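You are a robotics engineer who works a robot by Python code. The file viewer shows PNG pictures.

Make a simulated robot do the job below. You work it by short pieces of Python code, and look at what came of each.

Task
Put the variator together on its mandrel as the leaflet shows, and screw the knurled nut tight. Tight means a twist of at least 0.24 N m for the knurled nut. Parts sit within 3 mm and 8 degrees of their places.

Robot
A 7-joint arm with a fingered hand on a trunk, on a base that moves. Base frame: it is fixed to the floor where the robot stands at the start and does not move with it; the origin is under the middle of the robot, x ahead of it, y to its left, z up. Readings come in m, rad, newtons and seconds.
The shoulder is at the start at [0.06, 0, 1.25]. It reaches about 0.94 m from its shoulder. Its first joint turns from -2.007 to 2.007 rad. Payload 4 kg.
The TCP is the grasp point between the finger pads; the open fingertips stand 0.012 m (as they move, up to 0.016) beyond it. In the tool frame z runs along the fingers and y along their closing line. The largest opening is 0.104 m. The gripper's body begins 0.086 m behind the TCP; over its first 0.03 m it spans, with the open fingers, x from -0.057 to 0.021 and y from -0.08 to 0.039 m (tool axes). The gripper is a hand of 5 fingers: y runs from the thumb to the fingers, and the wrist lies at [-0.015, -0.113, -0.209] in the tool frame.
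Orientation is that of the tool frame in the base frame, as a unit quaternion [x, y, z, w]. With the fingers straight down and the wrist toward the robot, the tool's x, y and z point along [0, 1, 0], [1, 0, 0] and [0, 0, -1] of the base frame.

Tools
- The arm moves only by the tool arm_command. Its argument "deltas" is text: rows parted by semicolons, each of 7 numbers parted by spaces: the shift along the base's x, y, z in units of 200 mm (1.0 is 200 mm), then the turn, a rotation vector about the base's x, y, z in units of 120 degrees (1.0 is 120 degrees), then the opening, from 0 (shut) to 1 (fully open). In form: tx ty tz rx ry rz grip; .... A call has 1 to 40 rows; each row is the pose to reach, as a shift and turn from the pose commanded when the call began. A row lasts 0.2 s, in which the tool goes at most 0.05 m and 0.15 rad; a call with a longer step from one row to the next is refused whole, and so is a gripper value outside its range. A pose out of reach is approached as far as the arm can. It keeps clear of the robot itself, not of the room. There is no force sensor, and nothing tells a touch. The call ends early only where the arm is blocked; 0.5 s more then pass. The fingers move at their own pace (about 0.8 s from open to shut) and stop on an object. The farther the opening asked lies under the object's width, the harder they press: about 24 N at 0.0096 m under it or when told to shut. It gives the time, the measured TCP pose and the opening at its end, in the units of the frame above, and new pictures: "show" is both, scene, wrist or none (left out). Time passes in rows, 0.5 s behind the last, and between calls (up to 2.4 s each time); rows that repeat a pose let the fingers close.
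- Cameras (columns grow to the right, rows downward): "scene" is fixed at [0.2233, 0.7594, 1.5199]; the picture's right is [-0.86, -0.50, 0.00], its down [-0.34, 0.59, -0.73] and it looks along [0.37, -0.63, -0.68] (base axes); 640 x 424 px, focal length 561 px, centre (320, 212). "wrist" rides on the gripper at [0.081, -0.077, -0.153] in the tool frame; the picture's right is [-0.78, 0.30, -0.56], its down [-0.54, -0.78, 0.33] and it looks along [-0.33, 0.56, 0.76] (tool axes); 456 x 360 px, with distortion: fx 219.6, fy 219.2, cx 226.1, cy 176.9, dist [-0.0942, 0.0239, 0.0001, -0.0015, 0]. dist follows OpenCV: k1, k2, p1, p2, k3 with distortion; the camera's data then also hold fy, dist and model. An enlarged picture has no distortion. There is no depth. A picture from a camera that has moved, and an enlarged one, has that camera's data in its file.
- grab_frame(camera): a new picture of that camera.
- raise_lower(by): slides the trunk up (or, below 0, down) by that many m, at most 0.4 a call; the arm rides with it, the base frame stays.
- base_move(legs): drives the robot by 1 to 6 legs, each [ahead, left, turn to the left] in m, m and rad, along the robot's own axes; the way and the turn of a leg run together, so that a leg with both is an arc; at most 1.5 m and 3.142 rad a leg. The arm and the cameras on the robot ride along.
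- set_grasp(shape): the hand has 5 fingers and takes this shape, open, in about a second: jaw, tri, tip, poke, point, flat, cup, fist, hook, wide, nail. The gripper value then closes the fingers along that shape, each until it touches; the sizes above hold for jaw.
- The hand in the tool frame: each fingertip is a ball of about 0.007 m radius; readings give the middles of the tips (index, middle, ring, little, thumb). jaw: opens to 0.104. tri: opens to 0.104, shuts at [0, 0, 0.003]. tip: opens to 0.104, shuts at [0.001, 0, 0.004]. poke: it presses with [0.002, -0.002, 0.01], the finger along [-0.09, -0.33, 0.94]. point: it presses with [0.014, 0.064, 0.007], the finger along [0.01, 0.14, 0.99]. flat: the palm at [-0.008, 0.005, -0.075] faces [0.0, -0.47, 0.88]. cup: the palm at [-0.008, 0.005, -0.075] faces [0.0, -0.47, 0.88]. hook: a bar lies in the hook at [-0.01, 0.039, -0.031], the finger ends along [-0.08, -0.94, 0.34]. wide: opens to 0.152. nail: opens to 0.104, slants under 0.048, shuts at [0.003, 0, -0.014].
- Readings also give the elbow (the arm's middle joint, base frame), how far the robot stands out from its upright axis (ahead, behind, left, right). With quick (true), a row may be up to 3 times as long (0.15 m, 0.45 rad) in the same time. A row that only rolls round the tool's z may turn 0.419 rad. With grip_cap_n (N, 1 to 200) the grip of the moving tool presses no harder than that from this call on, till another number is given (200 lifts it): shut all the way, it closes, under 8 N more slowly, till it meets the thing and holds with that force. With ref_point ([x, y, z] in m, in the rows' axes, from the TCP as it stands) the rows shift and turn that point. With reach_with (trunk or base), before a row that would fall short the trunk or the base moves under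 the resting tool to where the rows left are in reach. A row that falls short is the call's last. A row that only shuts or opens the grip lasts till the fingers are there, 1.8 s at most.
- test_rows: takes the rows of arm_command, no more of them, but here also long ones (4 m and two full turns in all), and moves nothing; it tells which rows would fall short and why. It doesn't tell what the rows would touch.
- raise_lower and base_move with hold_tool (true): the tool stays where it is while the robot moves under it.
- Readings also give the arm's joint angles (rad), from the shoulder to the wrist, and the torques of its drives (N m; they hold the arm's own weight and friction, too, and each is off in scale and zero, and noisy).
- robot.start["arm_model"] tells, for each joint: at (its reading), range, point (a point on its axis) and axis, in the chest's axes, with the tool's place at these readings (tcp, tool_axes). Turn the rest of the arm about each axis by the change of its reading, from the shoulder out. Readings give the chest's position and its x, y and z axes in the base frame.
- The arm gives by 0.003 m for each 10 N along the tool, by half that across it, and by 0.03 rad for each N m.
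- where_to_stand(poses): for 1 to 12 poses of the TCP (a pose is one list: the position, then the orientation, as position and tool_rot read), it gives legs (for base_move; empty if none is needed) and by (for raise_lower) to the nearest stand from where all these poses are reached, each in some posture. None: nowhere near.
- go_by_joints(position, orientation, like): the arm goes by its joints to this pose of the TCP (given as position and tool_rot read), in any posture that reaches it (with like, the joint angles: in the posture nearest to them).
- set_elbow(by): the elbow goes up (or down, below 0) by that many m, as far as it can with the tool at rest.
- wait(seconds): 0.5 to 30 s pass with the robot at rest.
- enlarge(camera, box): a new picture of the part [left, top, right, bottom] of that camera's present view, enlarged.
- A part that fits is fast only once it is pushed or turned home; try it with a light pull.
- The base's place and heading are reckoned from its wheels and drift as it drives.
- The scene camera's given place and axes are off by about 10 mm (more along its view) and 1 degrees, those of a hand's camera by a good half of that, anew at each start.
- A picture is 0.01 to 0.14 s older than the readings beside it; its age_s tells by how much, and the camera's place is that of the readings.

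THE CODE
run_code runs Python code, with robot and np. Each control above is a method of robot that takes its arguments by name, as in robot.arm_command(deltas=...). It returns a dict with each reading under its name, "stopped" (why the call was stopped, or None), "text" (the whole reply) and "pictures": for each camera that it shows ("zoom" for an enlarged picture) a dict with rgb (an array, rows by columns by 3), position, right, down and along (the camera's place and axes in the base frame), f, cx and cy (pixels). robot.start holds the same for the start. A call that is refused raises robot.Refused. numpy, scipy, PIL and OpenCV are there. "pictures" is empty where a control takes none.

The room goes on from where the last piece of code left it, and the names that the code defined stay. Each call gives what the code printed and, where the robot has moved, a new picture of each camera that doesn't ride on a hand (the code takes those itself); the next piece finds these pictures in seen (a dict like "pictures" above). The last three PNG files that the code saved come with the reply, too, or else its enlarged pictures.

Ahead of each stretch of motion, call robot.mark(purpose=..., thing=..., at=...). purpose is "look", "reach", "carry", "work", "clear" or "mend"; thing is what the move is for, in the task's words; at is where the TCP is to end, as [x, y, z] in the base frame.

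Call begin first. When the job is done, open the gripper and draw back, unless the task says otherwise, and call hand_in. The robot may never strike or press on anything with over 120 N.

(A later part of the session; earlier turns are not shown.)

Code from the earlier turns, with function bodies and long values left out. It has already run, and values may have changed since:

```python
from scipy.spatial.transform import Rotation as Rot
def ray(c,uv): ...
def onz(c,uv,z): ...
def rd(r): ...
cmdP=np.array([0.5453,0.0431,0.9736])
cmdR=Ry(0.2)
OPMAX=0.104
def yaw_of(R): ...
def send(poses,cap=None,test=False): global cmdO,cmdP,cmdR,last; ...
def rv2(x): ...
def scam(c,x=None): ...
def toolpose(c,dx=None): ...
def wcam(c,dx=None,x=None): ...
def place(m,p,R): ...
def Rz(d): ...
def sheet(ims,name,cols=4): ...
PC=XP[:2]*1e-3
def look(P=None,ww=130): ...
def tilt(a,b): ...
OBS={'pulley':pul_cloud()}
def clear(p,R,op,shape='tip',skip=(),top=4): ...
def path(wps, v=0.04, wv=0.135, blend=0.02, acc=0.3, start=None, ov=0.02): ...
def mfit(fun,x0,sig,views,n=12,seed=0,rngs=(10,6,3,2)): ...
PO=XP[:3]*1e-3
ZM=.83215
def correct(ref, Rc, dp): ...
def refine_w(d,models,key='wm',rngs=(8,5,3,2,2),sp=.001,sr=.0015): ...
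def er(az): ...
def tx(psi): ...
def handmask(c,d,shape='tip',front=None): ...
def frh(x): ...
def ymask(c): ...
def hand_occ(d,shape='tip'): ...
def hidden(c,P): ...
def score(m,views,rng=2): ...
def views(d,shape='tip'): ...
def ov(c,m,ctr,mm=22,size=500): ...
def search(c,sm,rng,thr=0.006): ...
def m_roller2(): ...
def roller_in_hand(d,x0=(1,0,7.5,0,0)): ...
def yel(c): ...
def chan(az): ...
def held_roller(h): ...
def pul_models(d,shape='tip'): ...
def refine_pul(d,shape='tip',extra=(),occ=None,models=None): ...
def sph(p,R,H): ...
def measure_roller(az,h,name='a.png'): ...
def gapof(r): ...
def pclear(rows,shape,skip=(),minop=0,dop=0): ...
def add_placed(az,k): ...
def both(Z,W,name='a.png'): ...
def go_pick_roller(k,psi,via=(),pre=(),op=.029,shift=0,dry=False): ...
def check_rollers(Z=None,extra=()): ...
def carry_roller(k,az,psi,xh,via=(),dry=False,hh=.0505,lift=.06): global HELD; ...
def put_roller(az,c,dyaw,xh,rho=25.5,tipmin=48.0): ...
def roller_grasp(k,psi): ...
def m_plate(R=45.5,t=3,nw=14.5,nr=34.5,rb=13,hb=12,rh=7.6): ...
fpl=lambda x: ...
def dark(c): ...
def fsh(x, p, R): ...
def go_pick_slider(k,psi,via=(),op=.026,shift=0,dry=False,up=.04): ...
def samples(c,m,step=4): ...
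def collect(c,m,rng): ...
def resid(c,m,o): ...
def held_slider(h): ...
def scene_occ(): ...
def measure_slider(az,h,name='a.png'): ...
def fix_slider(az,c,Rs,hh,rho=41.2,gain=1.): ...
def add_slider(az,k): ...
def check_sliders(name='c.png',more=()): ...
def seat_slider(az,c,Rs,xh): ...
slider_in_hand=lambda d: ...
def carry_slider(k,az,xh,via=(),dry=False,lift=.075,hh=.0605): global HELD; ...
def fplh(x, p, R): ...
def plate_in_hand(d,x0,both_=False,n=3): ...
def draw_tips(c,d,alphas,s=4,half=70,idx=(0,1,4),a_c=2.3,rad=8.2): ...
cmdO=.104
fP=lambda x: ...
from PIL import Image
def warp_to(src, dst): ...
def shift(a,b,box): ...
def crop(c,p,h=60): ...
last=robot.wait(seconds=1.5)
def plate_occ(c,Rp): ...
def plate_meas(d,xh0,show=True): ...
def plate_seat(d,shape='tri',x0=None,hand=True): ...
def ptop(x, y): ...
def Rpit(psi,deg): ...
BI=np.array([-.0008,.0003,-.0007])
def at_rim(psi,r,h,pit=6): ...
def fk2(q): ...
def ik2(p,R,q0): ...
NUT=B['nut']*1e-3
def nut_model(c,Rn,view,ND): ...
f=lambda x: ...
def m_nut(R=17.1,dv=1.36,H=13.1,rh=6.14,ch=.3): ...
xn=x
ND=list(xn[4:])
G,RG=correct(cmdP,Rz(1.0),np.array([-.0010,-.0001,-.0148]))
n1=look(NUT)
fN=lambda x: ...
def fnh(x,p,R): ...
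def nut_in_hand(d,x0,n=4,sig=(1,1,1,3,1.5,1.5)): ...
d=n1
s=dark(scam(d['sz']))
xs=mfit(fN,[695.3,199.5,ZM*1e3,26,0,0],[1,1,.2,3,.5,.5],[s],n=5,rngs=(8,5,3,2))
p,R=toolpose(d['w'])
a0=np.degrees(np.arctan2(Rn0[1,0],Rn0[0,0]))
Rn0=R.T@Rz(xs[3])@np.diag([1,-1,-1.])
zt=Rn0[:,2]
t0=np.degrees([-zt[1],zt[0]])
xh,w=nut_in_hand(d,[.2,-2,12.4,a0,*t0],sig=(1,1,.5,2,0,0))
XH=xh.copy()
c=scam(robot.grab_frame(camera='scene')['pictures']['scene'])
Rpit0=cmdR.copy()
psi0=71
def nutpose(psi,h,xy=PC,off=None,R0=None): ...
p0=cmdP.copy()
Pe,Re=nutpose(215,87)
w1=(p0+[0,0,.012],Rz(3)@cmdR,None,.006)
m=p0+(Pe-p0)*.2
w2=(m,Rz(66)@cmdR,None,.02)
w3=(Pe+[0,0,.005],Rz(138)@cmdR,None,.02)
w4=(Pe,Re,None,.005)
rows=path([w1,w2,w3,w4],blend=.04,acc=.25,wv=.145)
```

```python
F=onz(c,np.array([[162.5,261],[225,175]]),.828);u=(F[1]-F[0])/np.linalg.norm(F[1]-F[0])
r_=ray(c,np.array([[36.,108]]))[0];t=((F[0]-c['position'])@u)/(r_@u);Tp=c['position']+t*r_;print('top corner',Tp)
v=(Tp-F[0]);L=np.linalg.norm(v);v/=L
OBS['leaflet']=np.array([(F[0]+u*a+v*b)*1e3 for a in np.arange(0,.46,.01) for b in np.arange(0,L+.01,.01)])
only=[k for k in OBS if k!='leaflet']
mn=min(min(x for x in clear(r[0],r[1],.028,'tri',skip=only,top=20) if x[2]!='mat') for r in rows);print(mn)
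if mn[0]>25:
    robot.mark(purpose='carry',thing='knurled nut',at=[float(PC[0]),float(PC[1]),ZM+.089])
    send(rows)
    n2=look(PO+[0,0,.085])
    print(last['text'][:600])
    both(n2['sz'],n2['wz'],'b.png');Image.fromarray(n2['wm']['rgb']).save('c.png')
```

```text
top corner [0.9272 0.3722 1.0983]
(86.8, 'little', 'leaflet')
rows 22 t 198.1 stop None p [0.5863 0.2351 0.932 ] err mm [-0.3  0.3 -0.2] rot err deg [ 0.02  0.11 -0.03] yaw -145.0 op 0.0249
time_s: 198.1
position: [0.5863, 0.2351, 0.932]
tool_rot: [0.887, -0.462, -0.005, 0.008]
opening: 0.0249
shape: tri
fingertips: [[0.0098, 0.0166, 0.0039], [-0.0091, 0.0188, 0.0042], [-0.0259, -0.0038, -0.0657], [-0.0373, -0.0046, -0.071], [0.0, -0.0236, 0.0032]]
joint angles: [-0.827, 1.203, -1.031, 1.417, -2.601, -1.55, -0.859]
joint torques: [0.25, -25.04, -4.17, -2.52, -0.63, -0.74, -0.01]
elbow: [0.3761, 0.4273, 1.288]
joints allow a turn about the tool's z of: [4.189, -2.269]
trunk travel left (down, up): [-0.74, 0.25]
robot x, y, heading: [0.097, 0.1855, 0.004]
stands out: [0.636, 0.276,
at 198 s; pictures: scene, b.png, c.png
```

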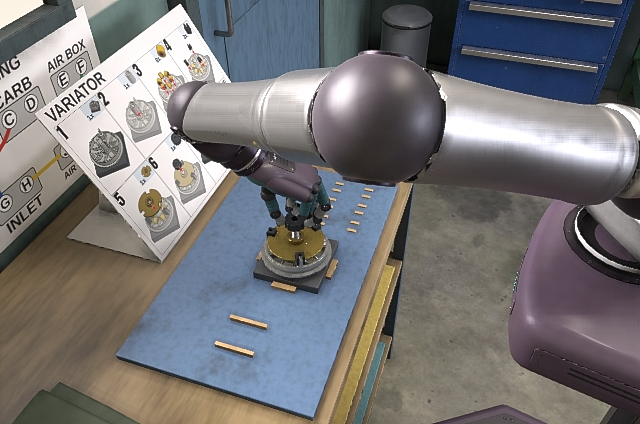

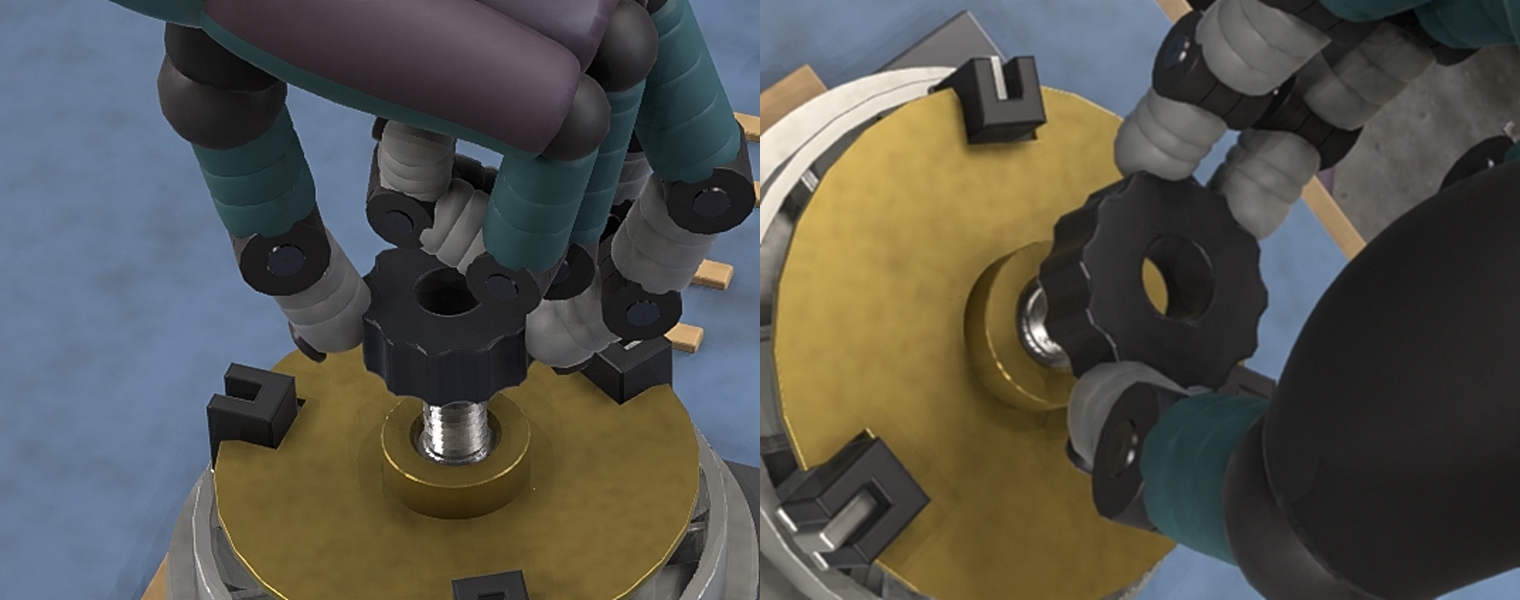

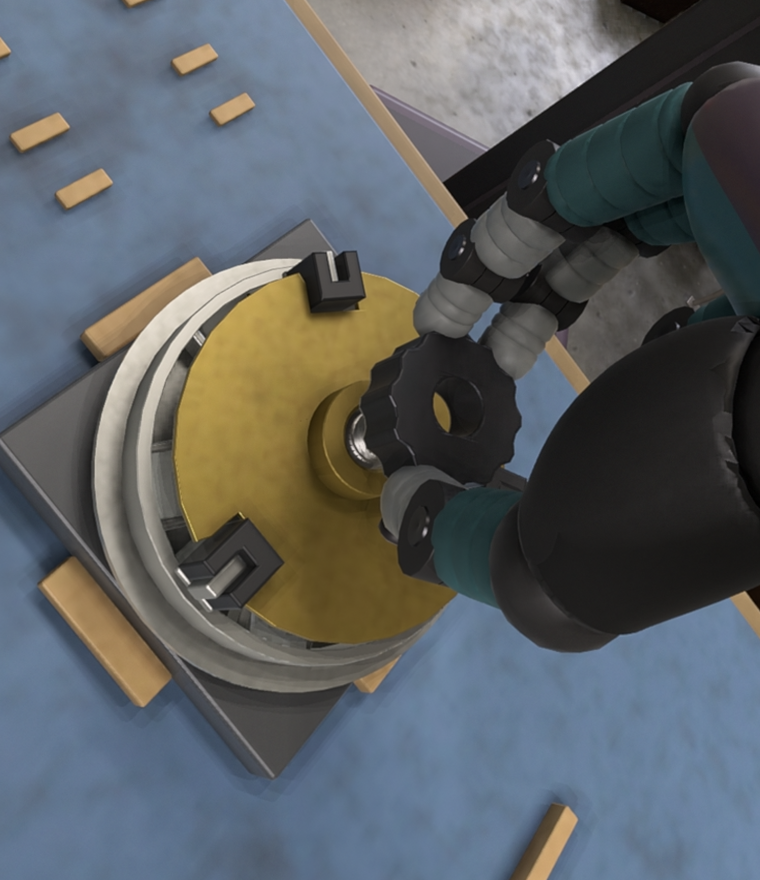

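```python
XSEAT=np.r_[PO[:2]*1e3,PO[2]*1e3+52.1,10.5,0,0]
def nut_occ(c,Rn):
    return np.array([[*(c+Rn@(er(a)*r+[0,0,z])),.005] for r,n in((.0135,16),(.007,8)) for a in np.arange(n)*360/n for z in(.004,.009)])
def seat_models():
    m=fP(XSEAT);pm=pul_models(None)[0]
    return m,pm
def refine_seat(d,c,Rn):
    d.pop('dx',None);o=np.r_[hand_occ(d,'tri'),nut_occ(c,Rn),scene_occ()[6:]]
    m,pm=seat_models();w=wcam(d['wm']);w['occ']=np.r_[o,plate_occ(PO+[0,0,.052],np.eye(3))]
    cs=[]
    for P,n in pm['curves']:
        h=hidden(w,P)
        if (~h).sum()>=6 and not h.any():cs.append((P,n))
        elif (~h).sum()>=6:
            idx=np.where(~h)[0]
            for g in np.split(idx,np.where(np.diff(idx)>1)[0]+1):
                if len(g)>=4:cs.append((P[g],n))
    d['wm']['occ']=o
    refine_w(d,[m,dict(hull=None,curves=cs)],rngs=(8,5,3,2,2));d['ms']=[m,dict(hull=None,curves=cs)]
def nut_meas(d,c0,az0=None,free_tilt=True,show=True,views='sw'):
    refine_seat(d,c0,np.eye(3));o=hand_occ(d,'tri')
    s=dark(scam(d['sz']));s['occ']=o;w=wcam(dark(d['wz']),d['dx']);w['occ']=o
    vs=[v for k,v in(('s',s),('w',w)) if k in views];best=None;t=1.2 if free_tilt else 0
    for a in([az0] if az0 is not None else[0,10,20]):
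        x=mfit(fN,[*(c0*1e3),a,0,0],[.8,.8,1,3,t,t],vs,n=5 if az0 is not None else 3,rngs=(10,6,3,2));sc=score(fN(x),vs)
        if best is None or sc>best[0]:best=(sc,x)
    x=best[1];print('nut rel',(x[:3]-PO*1e3).round(2),'az %.1f'%(x[3]%30),'normal',np.round([x[5],-x[4]],2))
    Rn=tilt(x[4],x[5])@Rz(x[3]);print('in tool',(d['R'].T@(x[:3]-d['p']*1e3)).round(2),'az in tool %.1f'%((x[3]-yaw_of(d['R']))%30))
    d['xn']=x
    if show:
        cc=x[:3]*1e-3+[0,0,.004];sheet([ov(s,[fN(x),d['ms'][0]],cc,32,750),ov(w,[fN(x),d['ms'][0]],cc,32,750)],'a.png',2)
    return x
x=nut_meas(n2,PO+[0,0,.0875],27.58+144)
xh,w=nut_in_hand(n2,XH,sig=(1,1,1,2,1.5,1.5));print(xh.round(2))
s=dark(scam(n2['sz']));s['occ']=hand_occ(n2,'tri');xs=mfit(fN,x,[.8,.8,.5,2,2,2],[s],n=5,rngs=(8,5,3,2));print('scene only',(xs[:3]-PO*1e3).round(2),xs[3:].round(2))
```

```text
dx mm [0.62 1.11 0.24] deg [ 0.02 -0.01  0.  ] res [0.51, 0.63] tcp [0.5863 0.2345 0.9315] tcp-cmd mm [-0.31 -0.26 -0.72] rot [-0.09  0.05  0.03]
   score 0.73
nut rel [ 0.05 -0.26 86.57] az 21.9 normal [-0.08  0.37]
in tool [-0.56 -1.93 12.81] az in tool 16.9
   score 0.77
[ -1.5   -1.12  14.31 132.87  -0.4    0.29]
   score 0.80
scene only [ 0.2  -0.55 86.39] [171.95  -0.56  -0.4 ]
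at 198 s; pictures: a.png
```

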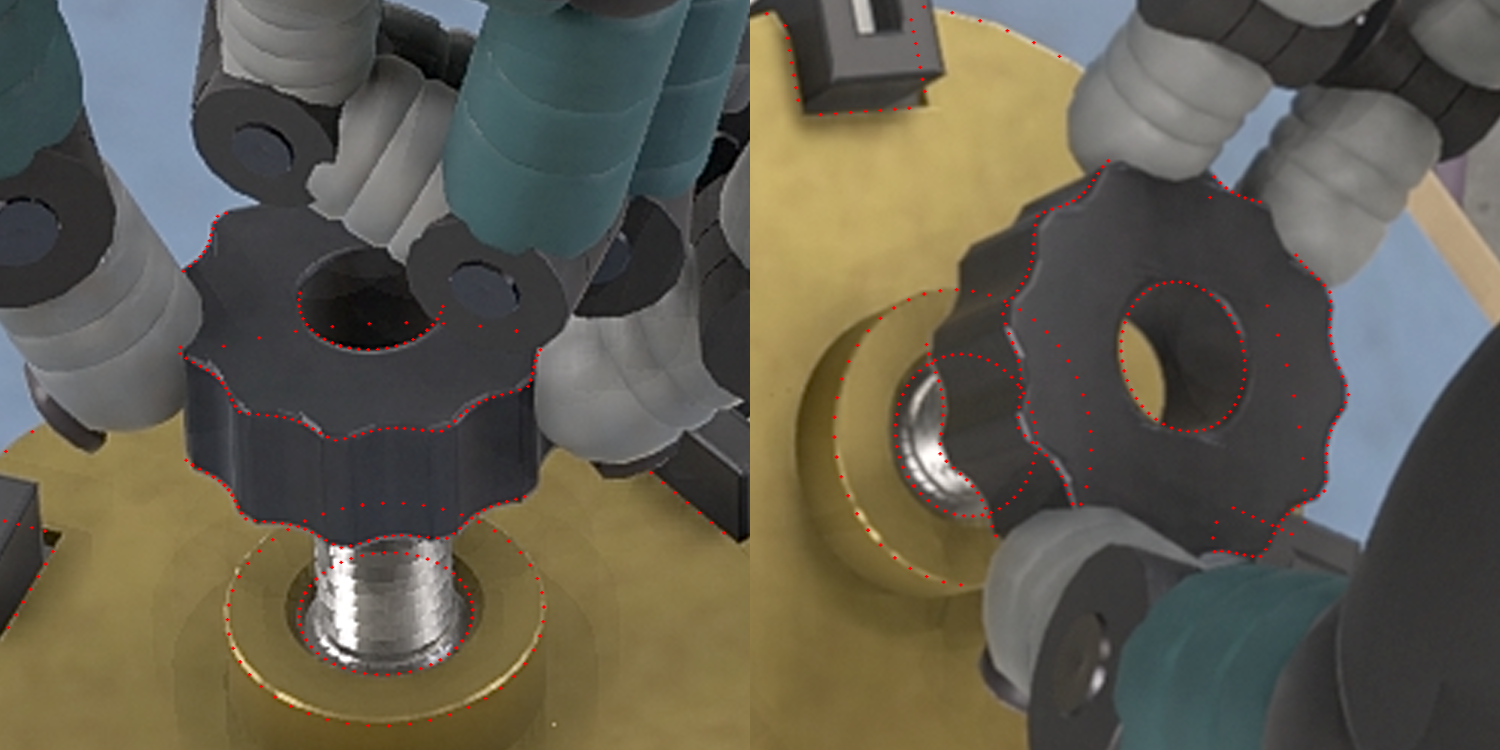

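```python
P3=cmdP+np.array([-.0001,.0003,-.0101])
rows=path([(P3,None,None,.003)],acc=.05);print(len(rows))
send(rows)
n3=look(PO+[0,0,.08])
print(last['text'][:480])
x=nut_meas(n3,PO+[0,0,.0772],21.9)
```

```text
5
rows 5 t 199.5 stop None p [0.585  0.2354 0.9201] err mm [-1.5  0.3 -2. ] rot err deg [ 0.02  0.11 -0.03] yaw -145.0 op 0.0249
time_s: 199.5
position: [0.585, 0.2354, 0.9201]
tool_rot: [0.887, -0.462, -0.005, 0.008]
opening: 0.0249
shape: tri
fingertips: [[0.0098, 0.0166, 0.0039], [-0.0091, 0.0188, 0.0042], [-0.0259, -0.0038, -0.0657], [-0.0373, -0.0046, -0.071], [0.0, -0.0236, 0.0032]]
joint angles: [-0.822, 1.222, -1.019, 1.414, -2.59, -1.536, -0.852]
joint torques: [0.45, -24.58, -4.23, -3.12, -0.53, -0.82, 0.08]
elbow: [0.3763, 0.4285, 1.2802]
joints allow a turn about the tool's z of: [6.283, -2
dx mm [ 0.56  0.3  -0.41] deg [ 0.01 -0.01  0.  ] res [0.52, 0.61] tcp [0.5867 0.235  0.9207] tcp-cmd mm [ 0.13 -0.11 -1.39] rot [-0.08  0.1   0.03]
   score 0.72
nut rel [ 0.31  0.42 75.68] az 22.0 normal [-0.64  0.37]
in tool [-0.79 -2.02 12.93] az in tool 17.0
at 199 s; pictures: scene, a.png
```

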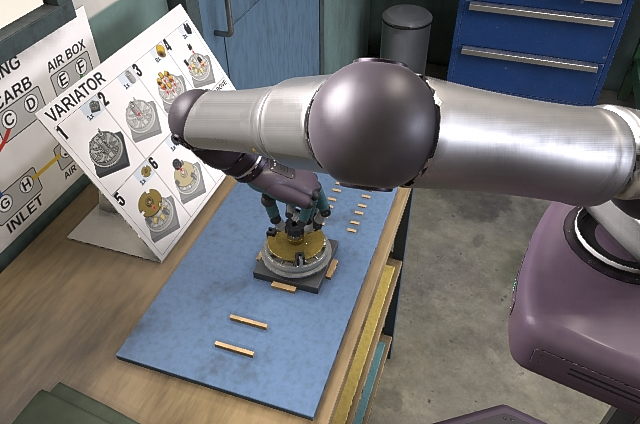

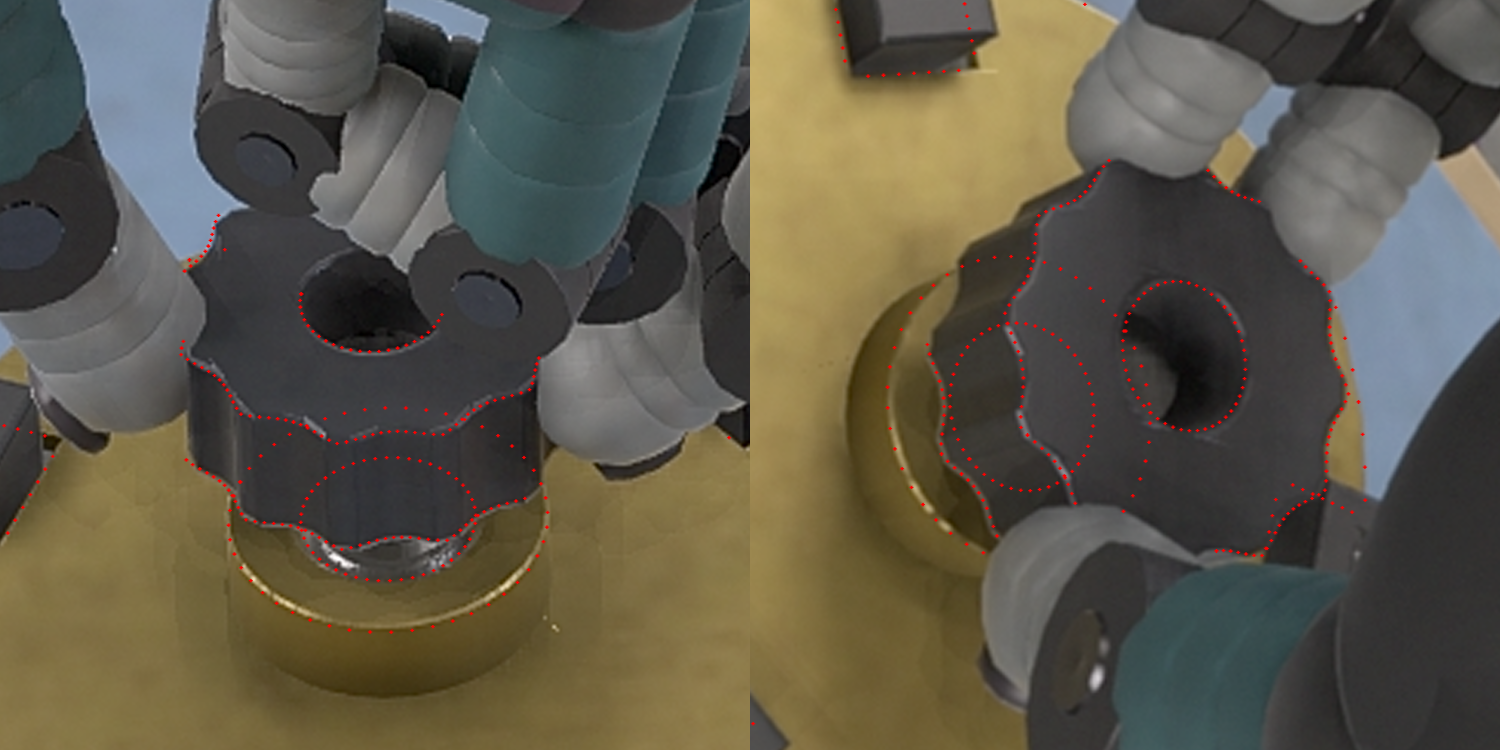

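```python
P4=cmdP+np.array([-.0002,-.0002,-.005])
rows=path([(P4,None,None,.002)],acc=.05);print(len(rows))
send(rows)
n4=look(PO+[0,0,.077])
print(last['text'][:480])
x=nut_meas(n4,PO+[0,0,.072],22)
```

```text
4
rows 4 t 200.6 stop None p [0.5852 0.2346 0.9159] err mm [-1.1 -0.3 -1.2] rot err deg [ 0.02  0.11 -0.03] yaw -145.0 op 0.0249
time_s: 200.6
position: [0.5852, 0.2346, 0.9159]
tool_rot: [0.887, -0.462, -0.005, 0.008]
opening: 0.0249
shape: tri
fingertips: [[0.0098, 0.0166, 0.0039], [-0.0091, 0.0188, 0.0042], [-0.0259, -0.0038, -0.0657], [-0.0373, -0.0046, -0.071], [-0.0009, -0.0234, 0.0028]]
joint angles: [-0.82, 1.229, -1.014, 1.414, -2.587, -1.529, -0.852]
joint torques: [0.61, -24.56, -4.16, -2.84, -0.5, -0.96, 0.09]
elbow: [0.3796, 0.4313, 1.2774]
joints allow a turn about the tool's z of: [6.283
dx mm [0.5  0.58 0.83] deg [ 0.01 -0.    0.  ] res [0.49, 0.41] tcp [0.5864 0.2344 0.9166] tcp-cmd mm [ 0.02 -0.5  -0.55] rot [-0.    0.09 -0.03]
   score 0.68
nut rel [-0.04 -0.07 71.33] az 21.8 normal [ 0.07 -0.13]
in tool [-0.89 -2.03 13.12] az in tool 16.9
at 201 s; pictures: scene, a.png
```

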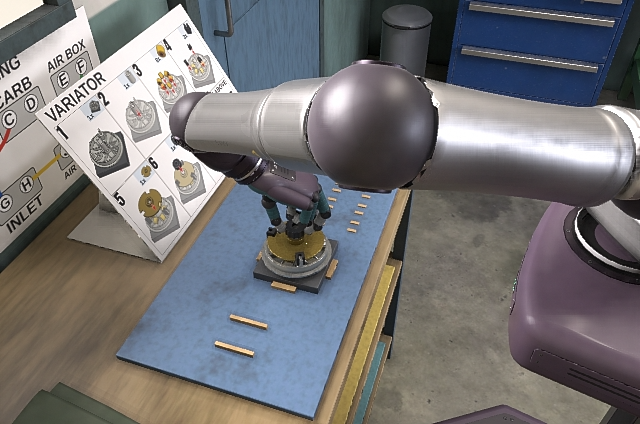

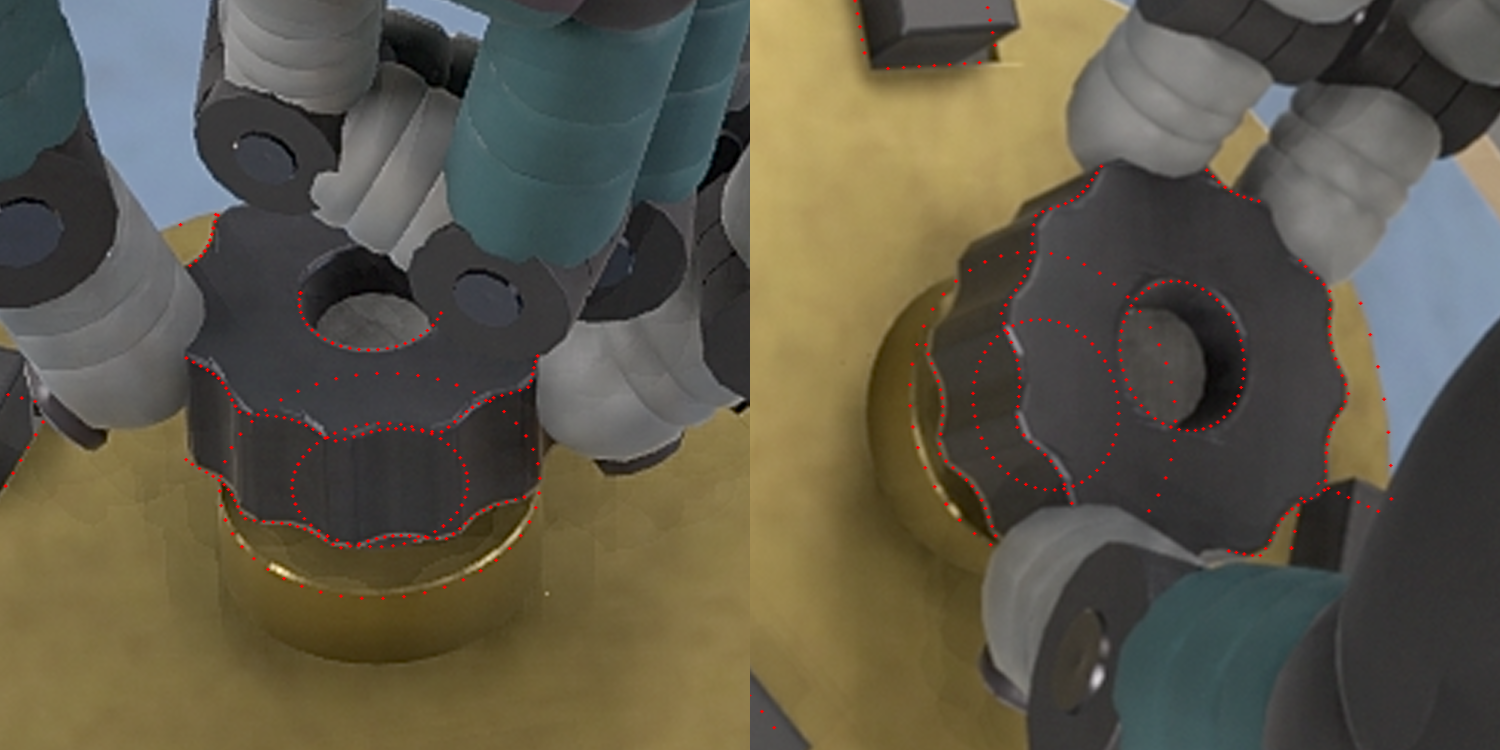

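```python
P4=cmdP+np.array([0,0,-.0045])
rows=path([(P4,None,None,.002)],acc=.05);print(len(rows))
send(rows)
n5=look(PO+[0,0,.074])
print(last['text'][:480])
x=nut_meas(n5,PO+[0,0,.0678],22)
```

```text
4
rows 4 t 201.6 stop None p [0.5857 0.2344 0.9146] err mm [-0.6 -0.5  2. ] rot err deg [-0.03  0.01 -0.03] yaw -145.0 op 0.025
time_s: 201.6
position: [0.5857, 0.2344, 0.9146]
tool_rot: [0.887, -0.462, -0.004, 0.008]
opening: 0.025
shape: tri
fingertips: [[0.0098, 0.0166, 0.0039], [-0.0096, 0.0179, 0.0032], [-0.0259, -0.0038, -0.0657], [-0.0373, -0.0046, -0.071], [-0.0011, -0.0245, 0.003]]
joint angles: [-0.82, 1.23, -1.012, 1.415, -2.583, -1.524, -0.85]
joint torques: [0.46, -21.73, -2.93, -1.18, -0.2, -0.81, -0.04]
elbow: [0.3804, 0.429, 1.2784]
joints allow a turn about the tool's z of: [6.283, -2
dx mm [ 0.42  0.47 -0.2 ] deg [ 0.01 -0.    0.  ] res [0.54, 0.47] tcp [0.5862 0.2344 0.9147] tcp-cmd mm [-0.15 -0.44  2.08] rot [-0.06 -0.02 -0.05]
   score 0.71
nut rel [ 0.07  0.33 69.9 ] az 21.5 normal [-0.12 -1.02]
in tool [-1.03 -2.44 12.68] az in tool 16.6
at 202 s; pictures: scene, a.png
```

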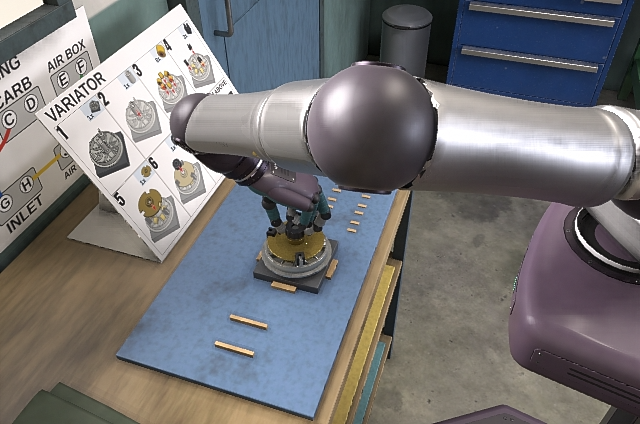

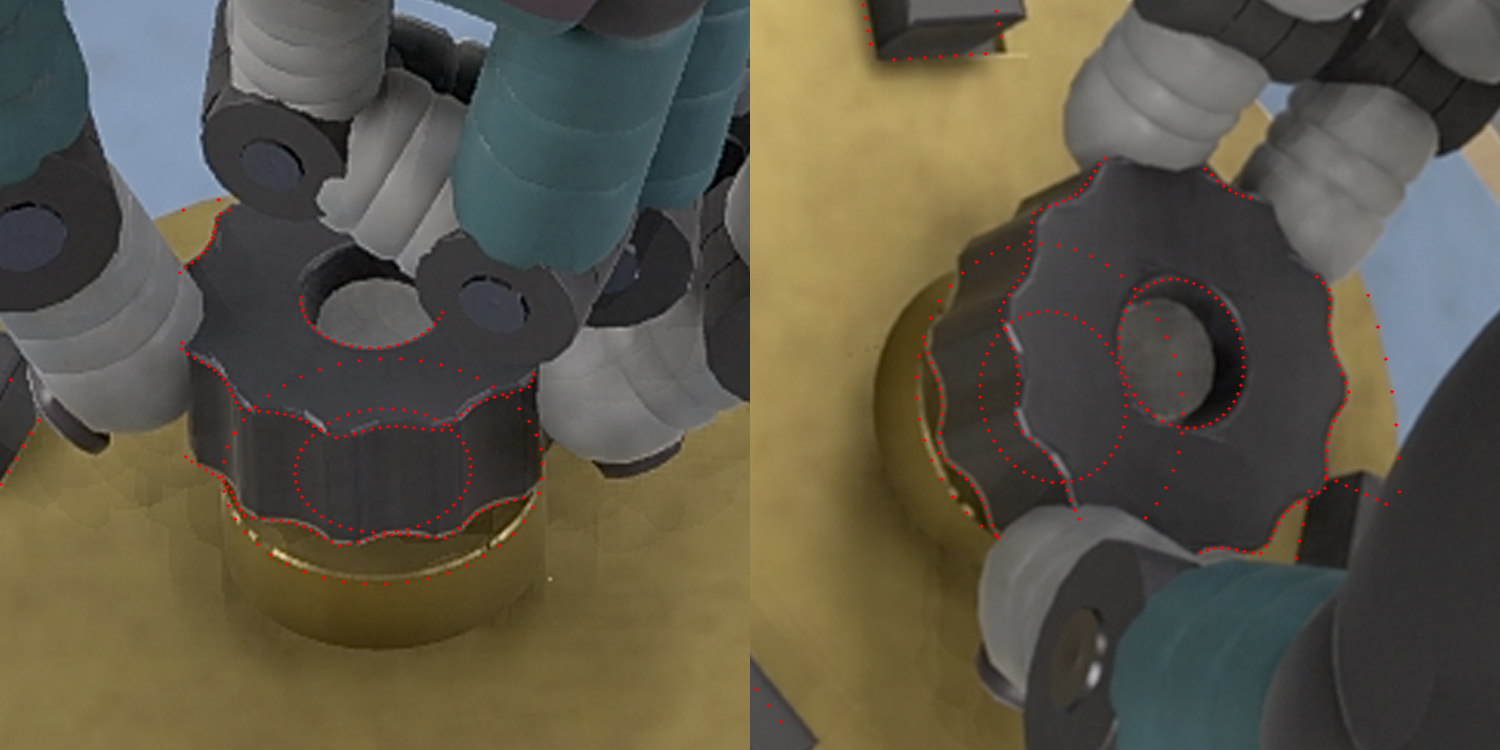

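```python
def prof(total,vmax,acc):
    # cumulative angles (deg) of a trapezoid, per row
    n=1
    while True:
        w=np.minimum(vmax,acc*np.minimum(np.arange(1,n+1),np.arange(n,0,-1)))
        if w.sum()>=abs(total)-1e-6:break
        n+=1
    return np.cumsum(w)/w.sum()*total
CEN=np.r_[PC+[.0004,.0002],0]
def stroke(total,dz,vmax=16,acc=6,op=0,p0=None,R0=None,cen=None):
    p0=cmdP if p0 is None else p0;R0=cmdR if R0 is None else R0;cen=CEN if cen is None else cen
    return [(cen+Rz(a)@(p0-cen)+[0,0,dz*a/total],Rz(a)@R0,op) for a in prof(total,vmax,acc)]
print('axis in tool',(cmdR.T@(np.r_[CEN[:2],cmdP[2]-.013]-cmdP)*1e3).round(2))
rows=stroke(-210,0);print(len(rows))
print(send(rows,test=True))
```

```text
axis in tool [-0.44 -2.26 12.96]
15
would fall short: row 13, 14, 15 (row 13: joint 5, 7 at its end (1 is at the shoulder); short by 0.001 m and 0.559 rad; another posture of the arm reaches the last pose; with reach_with the robot looks for a place from which the rows are in reach)
fingertips at the last pose, as now bent (base frame): [[0.605, 0.247, 0.908], [0.608, 0.229, 0.909], [0.586, 0.211, 0.978], [0.586, 0.2, 0.983], [0.565, 0.234, 0.908]]
at 202 s; pictures: scene
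```

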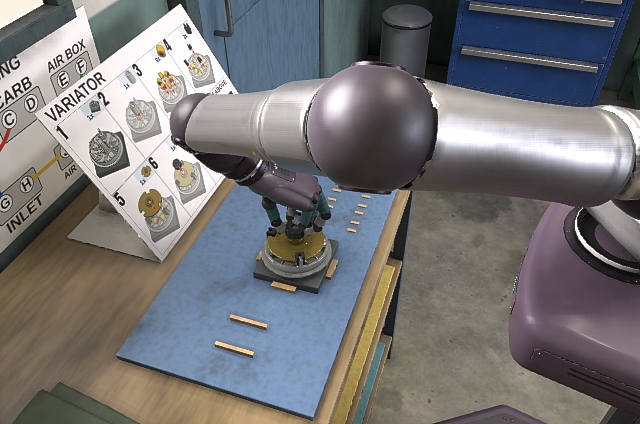

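```python
def send(poses,cap=None,test=False,**kw):
    global cmdP,cmdR,cmdO,last
    rows=[];prev=np.zeros(3)
    for p,R,o in poses:
        rv=Rot.from_matrix(R@cmdR.T).as_rotvec();n=np.linalg.norm(rv)
        if n>1e-6:
            alt=rv*(1-2*np.pi/n)
            if np.linalg.norm(alt-prev)<np.linalg.norm(rv-prev):rv=alt
        prev=rv
        rows.append(' '.join('%.5f'%x for x in np.r_[(p-cmdP)/0.2,rv/np.radians(120),np.clip(o/OPMAX,0,1)]))
    txt=';'.join(rows)
    if test: return robot.test_rows(deltas=txt)['text']
    if cap is not None:kw['grip_cap_n']=cap
    r=robot.arm_command(deltas=txt,**kw)
    last=r;cmdP,cmdR,cmdO=np.array(poses[-1][0],float),poses[-1][1].copy(),poses[-1][2]
    s=rd(r)
    print('rows',len(rows),'t',r['time_s'],'stop',r['stopped'],'p',s['p'],'err mm',((s['p']-cmdP)*1e3).round(1),'rot err deg',np.degrees(Rot.from_matrix(s['R']@cmdR.T).as_rotvec()).round(2),'yaw %.1f'%yaw_of(s['R']),'op',s['op'])
    if r['stopped']: print(r['text'])
    return r
print(send(rows,test=True))
```

```text
every row is in reach
fingertips at the last pose, as now bent (base frame): [[0.605, 0.247, 0.908], [0.608, 0.229, 0.909], [0.586, 0.211, 0.978], [0.586, 0.2, 0.983], [0.565, 0.234, 0.908]]
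at 202 s; pictures: scene
```

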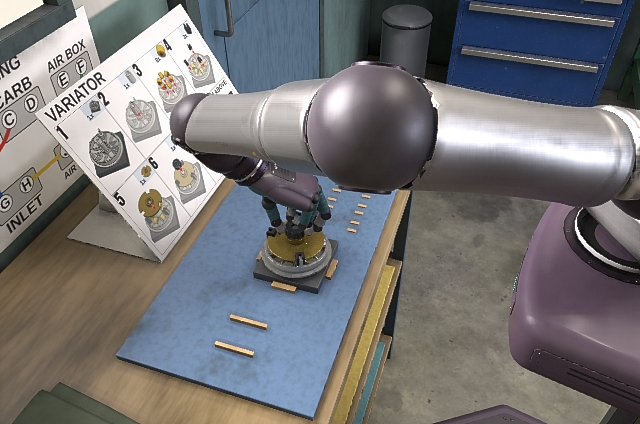

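```python
robot.mark(purpose='work',thing='knurled nut',at=[float(v) for v in rows[-1][0]])
try: send(rows)
except robot.Refused as e: print('refused',e)
else:
    n6=look(PO+[0,0,.074])
    print(last['text'][:520])
    x=nut_meas(n6,PO+[0,0,.0688])
```

```text
rows 15 t 205.2 stop None p [0.5876 0.2372 0.9133] err mm [-2.1  0.2  0.7] rot err deg [0.02 0.43 0.19] yaw 5.2 op 0.0246
time_s: 205.2
position: [0.5876, 0.2372, 0.9133]
tool_rot: [0.674, 0.738, 0.004, 0.003]
opening: 0.0246
shape: tri
fingertips: [[0.0076, 0.0168, 0.0045], [-0.0092, 0.0178, 0.0042], [-0.0259, -0.0038, -0.0657], [-0.0373, -0.0046, -0.071], [-0.0011, -0.0245, 0.003]]
joint angles: [-0.932, 0.96, -1.019, 2.187, -0.916, -0.703, 1.377]
joint torques: [-0.75, -18.91, -2.9, -2.45, 0.44, -0.45, 0.14]
elbow: [0.3255, 0.4195, 1.3592]
joints allow a turn about the tool's z of: [3.665, -5.934]
trunk travel left (down, up): [-0.
dx mm [0.37 0.58 0.14] deg [-0.01 -0.   -0.  ] res [0.46, 0.5] tcp [0.5894 0.2371 0.9134] tcp-cmd mm [-0.35  0.11  0.8 ] rot [0.06 0.41 0.21]
   score 0.75
   score 0.75
   score 0.75
nut rel [-0.11 -0.12 69.12] az 24.1 normal [0.01 0.14]
in tool [-0.87 -2.35 12.19] az in tool 18.9
at 205 s; pictures: scene, a.png
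```

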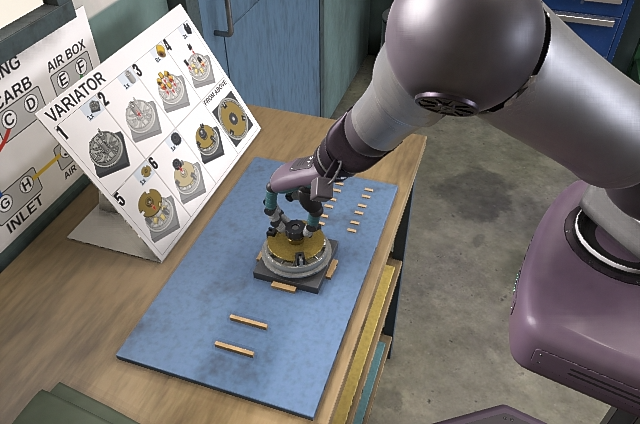

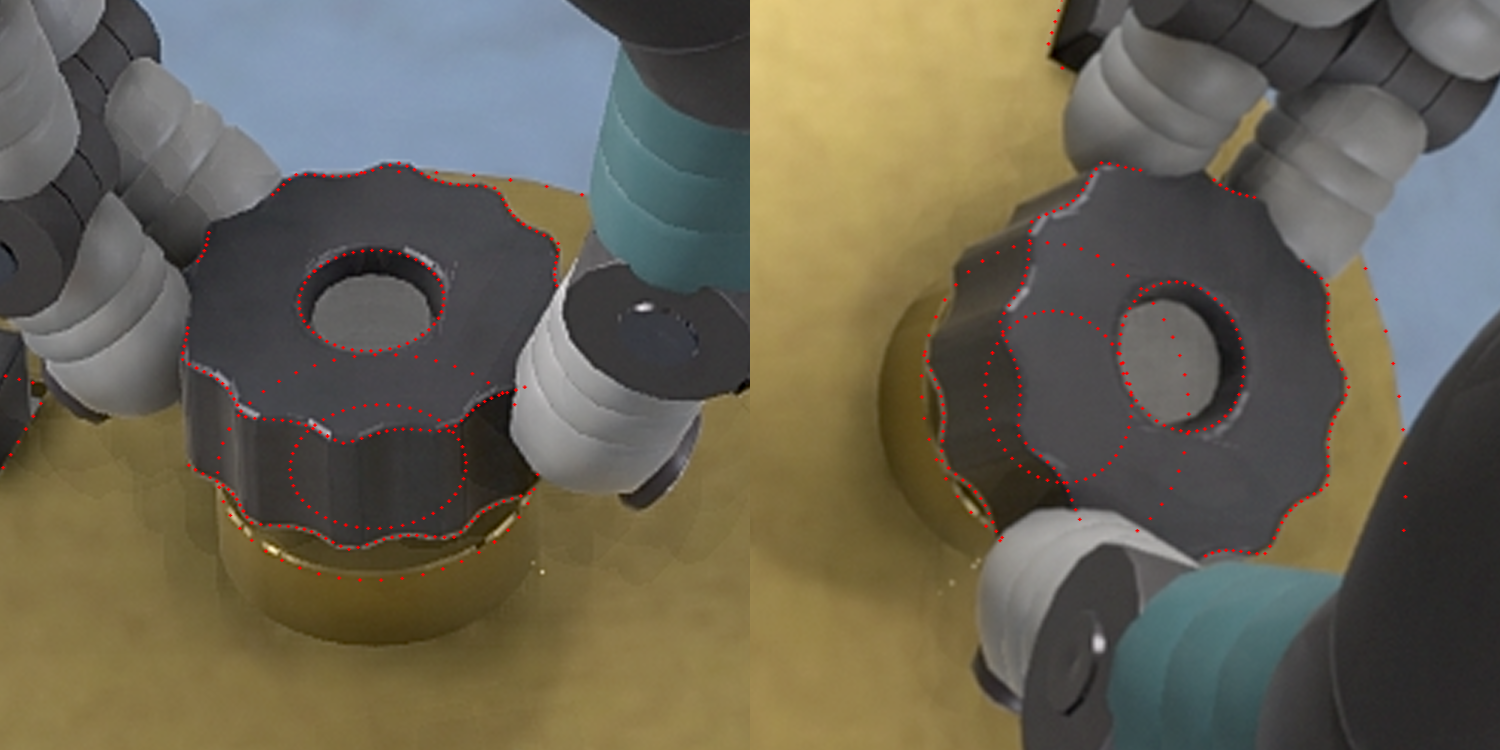

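```python
def nut_h(d,az=None,h0=68):
    s=dark(scam(d['sz']));s['occ']=hand_occ(d,'tri');f=lambda x:fN(np.r_[PO[:2]*1e3+[x[2],x[3]],PO[2]*1e3+x[0],x[1],0,0])
    x=mfit(f,[h0,d['xn'][3] if az is None else az,0,0],[1,2,.05,.05],[s],n=4,rngs=(8,5,3,2));return x[:2].round(2)
print(nut_h(n5,h0=70),nut_h(n6,h0=69))
def cycle(back,fwd,h,dz,op=.044,lift=0,vb=22,vf=18):
    # h: nut's underside now (mm); returns rows: open, wind back, close, turn
    z=ZM+(h+11.5+.7)*1e-3
    rows=[(cmdP.copy(),cmdR.copy(),op)]
    b=stroke(back,z-cmdP[2],vb,8,op);n=len(b)
    b=[(p+[0,0,lift*min(1,(i+1)/2,(n-1-i)/2)],R,o) for i,(p,R,o) in enumerate(b)]
    rows+=b;p,R,_=rows[-1];rows.append((p,R,0))
    if fwd:rows+=stroke(-fwd,dz,vf,7,0,p,R)
    return rows
rows=cycle(272,272,69.1,-.0013);print(len(rows));print(send(rows,test=True))
print(min(min(x for x in clear(r[0],r[1],.044,'tri',skip=only,top=20) if x[2]!='mat') for r in rows))
```

```text
score 0.66
   score 0.77
[70.02 21.41] [69.29 -6.03]
34
every row is in reach
fingertips at the last pose, as now bent (base frame): [[0.605, 0.246, 0.907], [0.607, 0.23, 0.908], [0.586, 0.211, 0.977], [0.586, 0.2, 0.982], [0.565, 0.234, 0.908]]
(176.3, 'wrist', 'leaflet')
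at 205 s; pictures: scene
```

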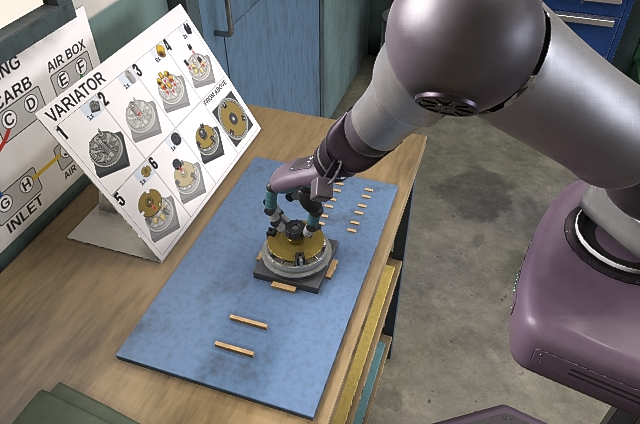

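```python
robot.mark(purpose='work',thing='knurled nut',at=[float(v) for v in rows[-1][0]])
rows=cycle(272,0,69.2,0)
send(rows)
n7=look(PO+[0,0,.074])
print(last['text'][:520])
both(n7['sz'],n7['wz'],'b.png')
x=nut_meas(n7,PO+[0,0,.0692],24)
```

```text
rows 17 t 210.8 stop None p [0.5864 0.234  0.9133] err mm [-2.  -0.4 -0.2] rot err deg [ 0.07  0.18 -0.35] yaw -83.3 op 0.0264
time_s: 210.8
position: [0.5864, 0.234, 0.9133]
tool_rot: [0.998, 0.058, -0.001, 0.008]
opening: 0.0264
shape: tri
fingertips: [[0.0099, 0.0177, 0.0044], [-0.0083, 0.0171, 0.0037], [-0.0247, -0.0071, -0.0578], [-0.0369, -0.0096, -0.064], [-0.0001, -0.024, 0.0026]]
joint angles: [-1.197, 1.265, -1.197, 1.803, -2.522, -0.871, -1.787]
joint torques: [-0.19, -21.24, -5.18, -1.44, -0.48, 0.39, 0.04]
elbow: [0.2759, 0.4978, 1.2655]
joints allow a turn about the tool's z of: [5.236, -1.222]
trunk travel left (down, up): [
dx mm [0.46 0.57 0.09] deg [0. 0. 0.] res [0.53, 0.69] tcp [0.5876 0.2347 0.9134] tcp-cmd mm [-0.84  0.23 -0.17] rot [ 0.02  0.22 -0.14]
   score 0.73
nut rel [-0.04 -0.09 69.18] az 24.2 normal [-0.26  0.86]
in tool [-0.07 -1.67 12.09] az in tool 17.3
at 211 s; pictures: scene, b.png, a.png
```

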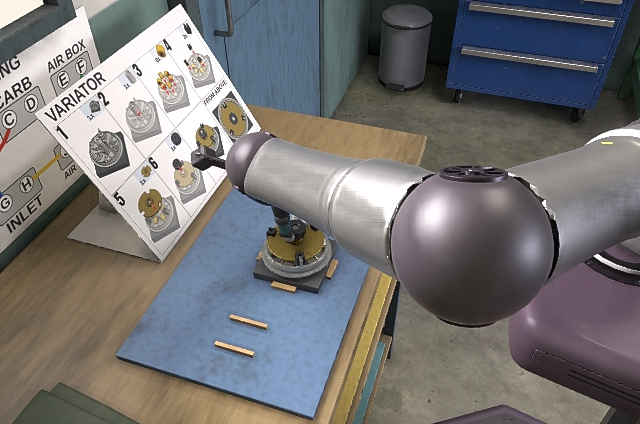

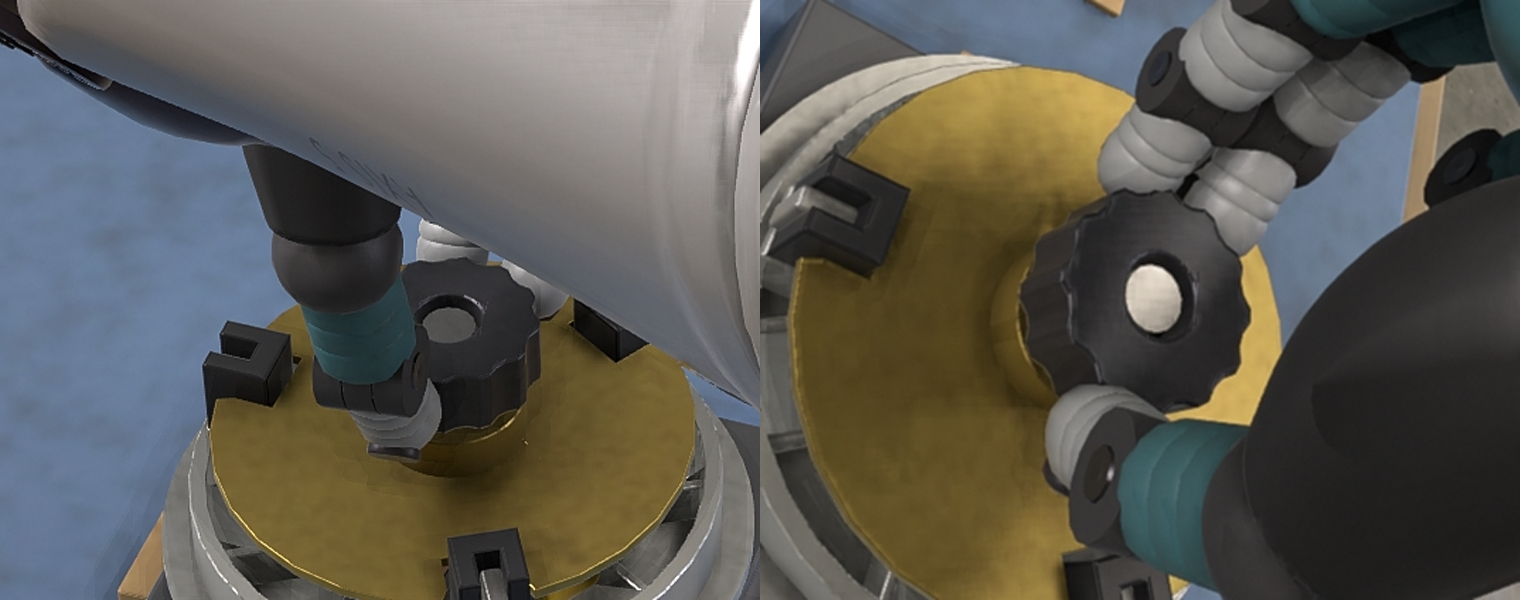

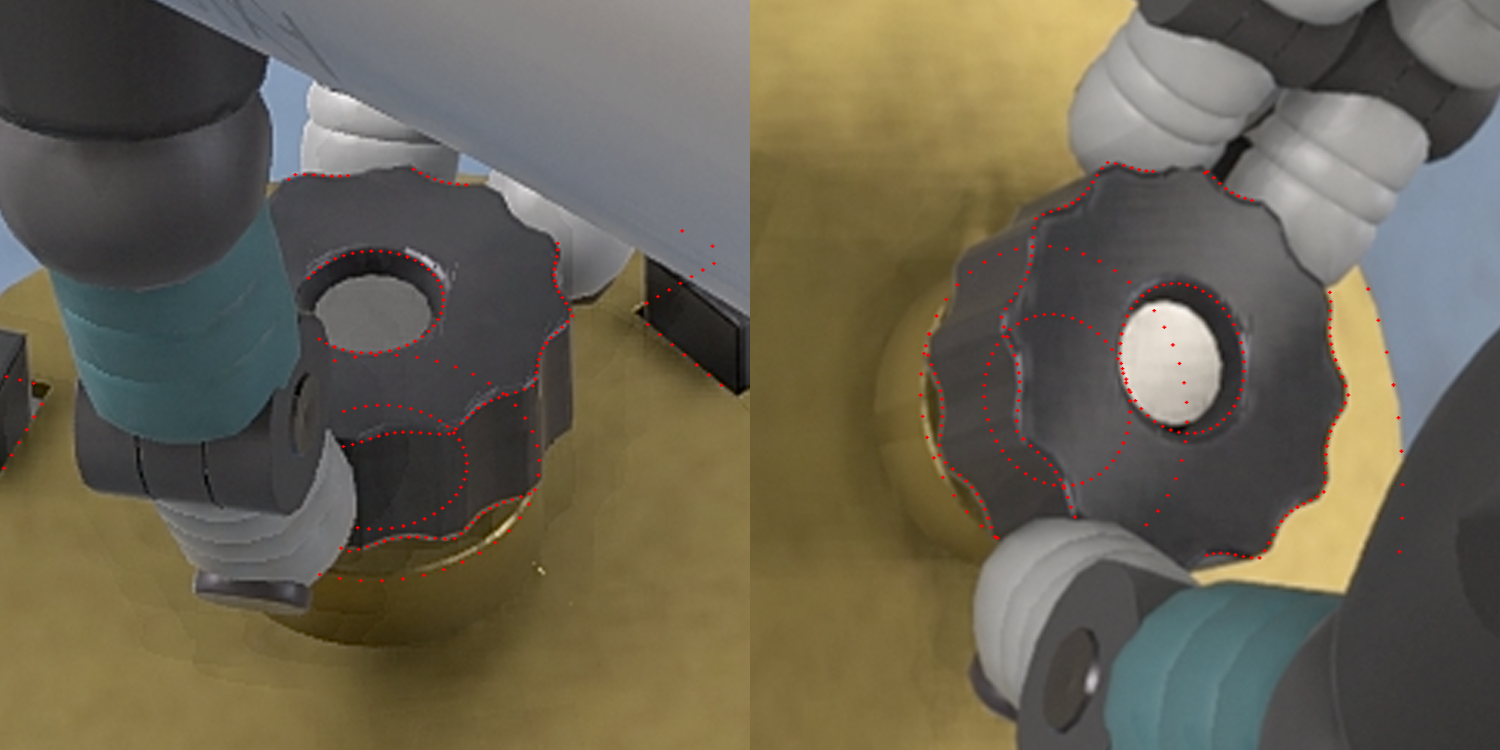

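```python
rows=stroke(-272,-.0016,19,7)
robot.mark(purpose='work',thing='knurled nut',at=[float(v) for v in rows[-1][0]])
send(rows)
n8=look(PO+[0,0,.074])
print(last['text'][:420])
x=nut_meas(n8,PO+[0,0,.068],24);print(nut_h(n8,h0=68))
```

```text
rows 17 t 215.0 stop None p [0.5887 0.2371 0.9114] err mm [-1.   0.1 -0.5] rot err deg [-0.05  0.19 -0.06] yaw 4.9 op 0.0242
time_s: 215.0
position: [0.5887, 0.2371, 0.9114]
tool_rot: [0.676, 0.737, 0.005, 0.005]
opening: 0.0242
shape: tri
fingertips: [[0.0089, 0.0168, 0.0035], [-0.0092, 0.0173, 0.0038], [-0.0247, -0.0043, -0.0661], [-0.0364, -0.0061, -0.0709], [-0.0001, -0.024, 0.0026]]
joint angles: [-0.939, 0.979, -1.023, 2.189, -0.894, -0.712, 1.375]
joint torques: [0.04, -19.11, -2.92, -1.95, 0.38, -0.7, 0.16]
elbow: [0.3261, 0.4234, 
dx mm [ 0.2  -0.49  0.16] deg [-0.01 -0.   -0.  ] res [0.44, 0.58] tcp [0.5893 0.2367 0.9115] tcp-cmd mm [-0.4  -0.3  -0.48] rot [-0.14  0.21  0.06]
   score 0.75
nut rel [-0.22  0.02 67.92] az 25.2 normal [0.26 0.04]
in tool [-0.28 -2.39 11.43] az in tool 20.1
   score 0.75
[67.94 25.14]
at 215 s; pictures: scene, a.png
```

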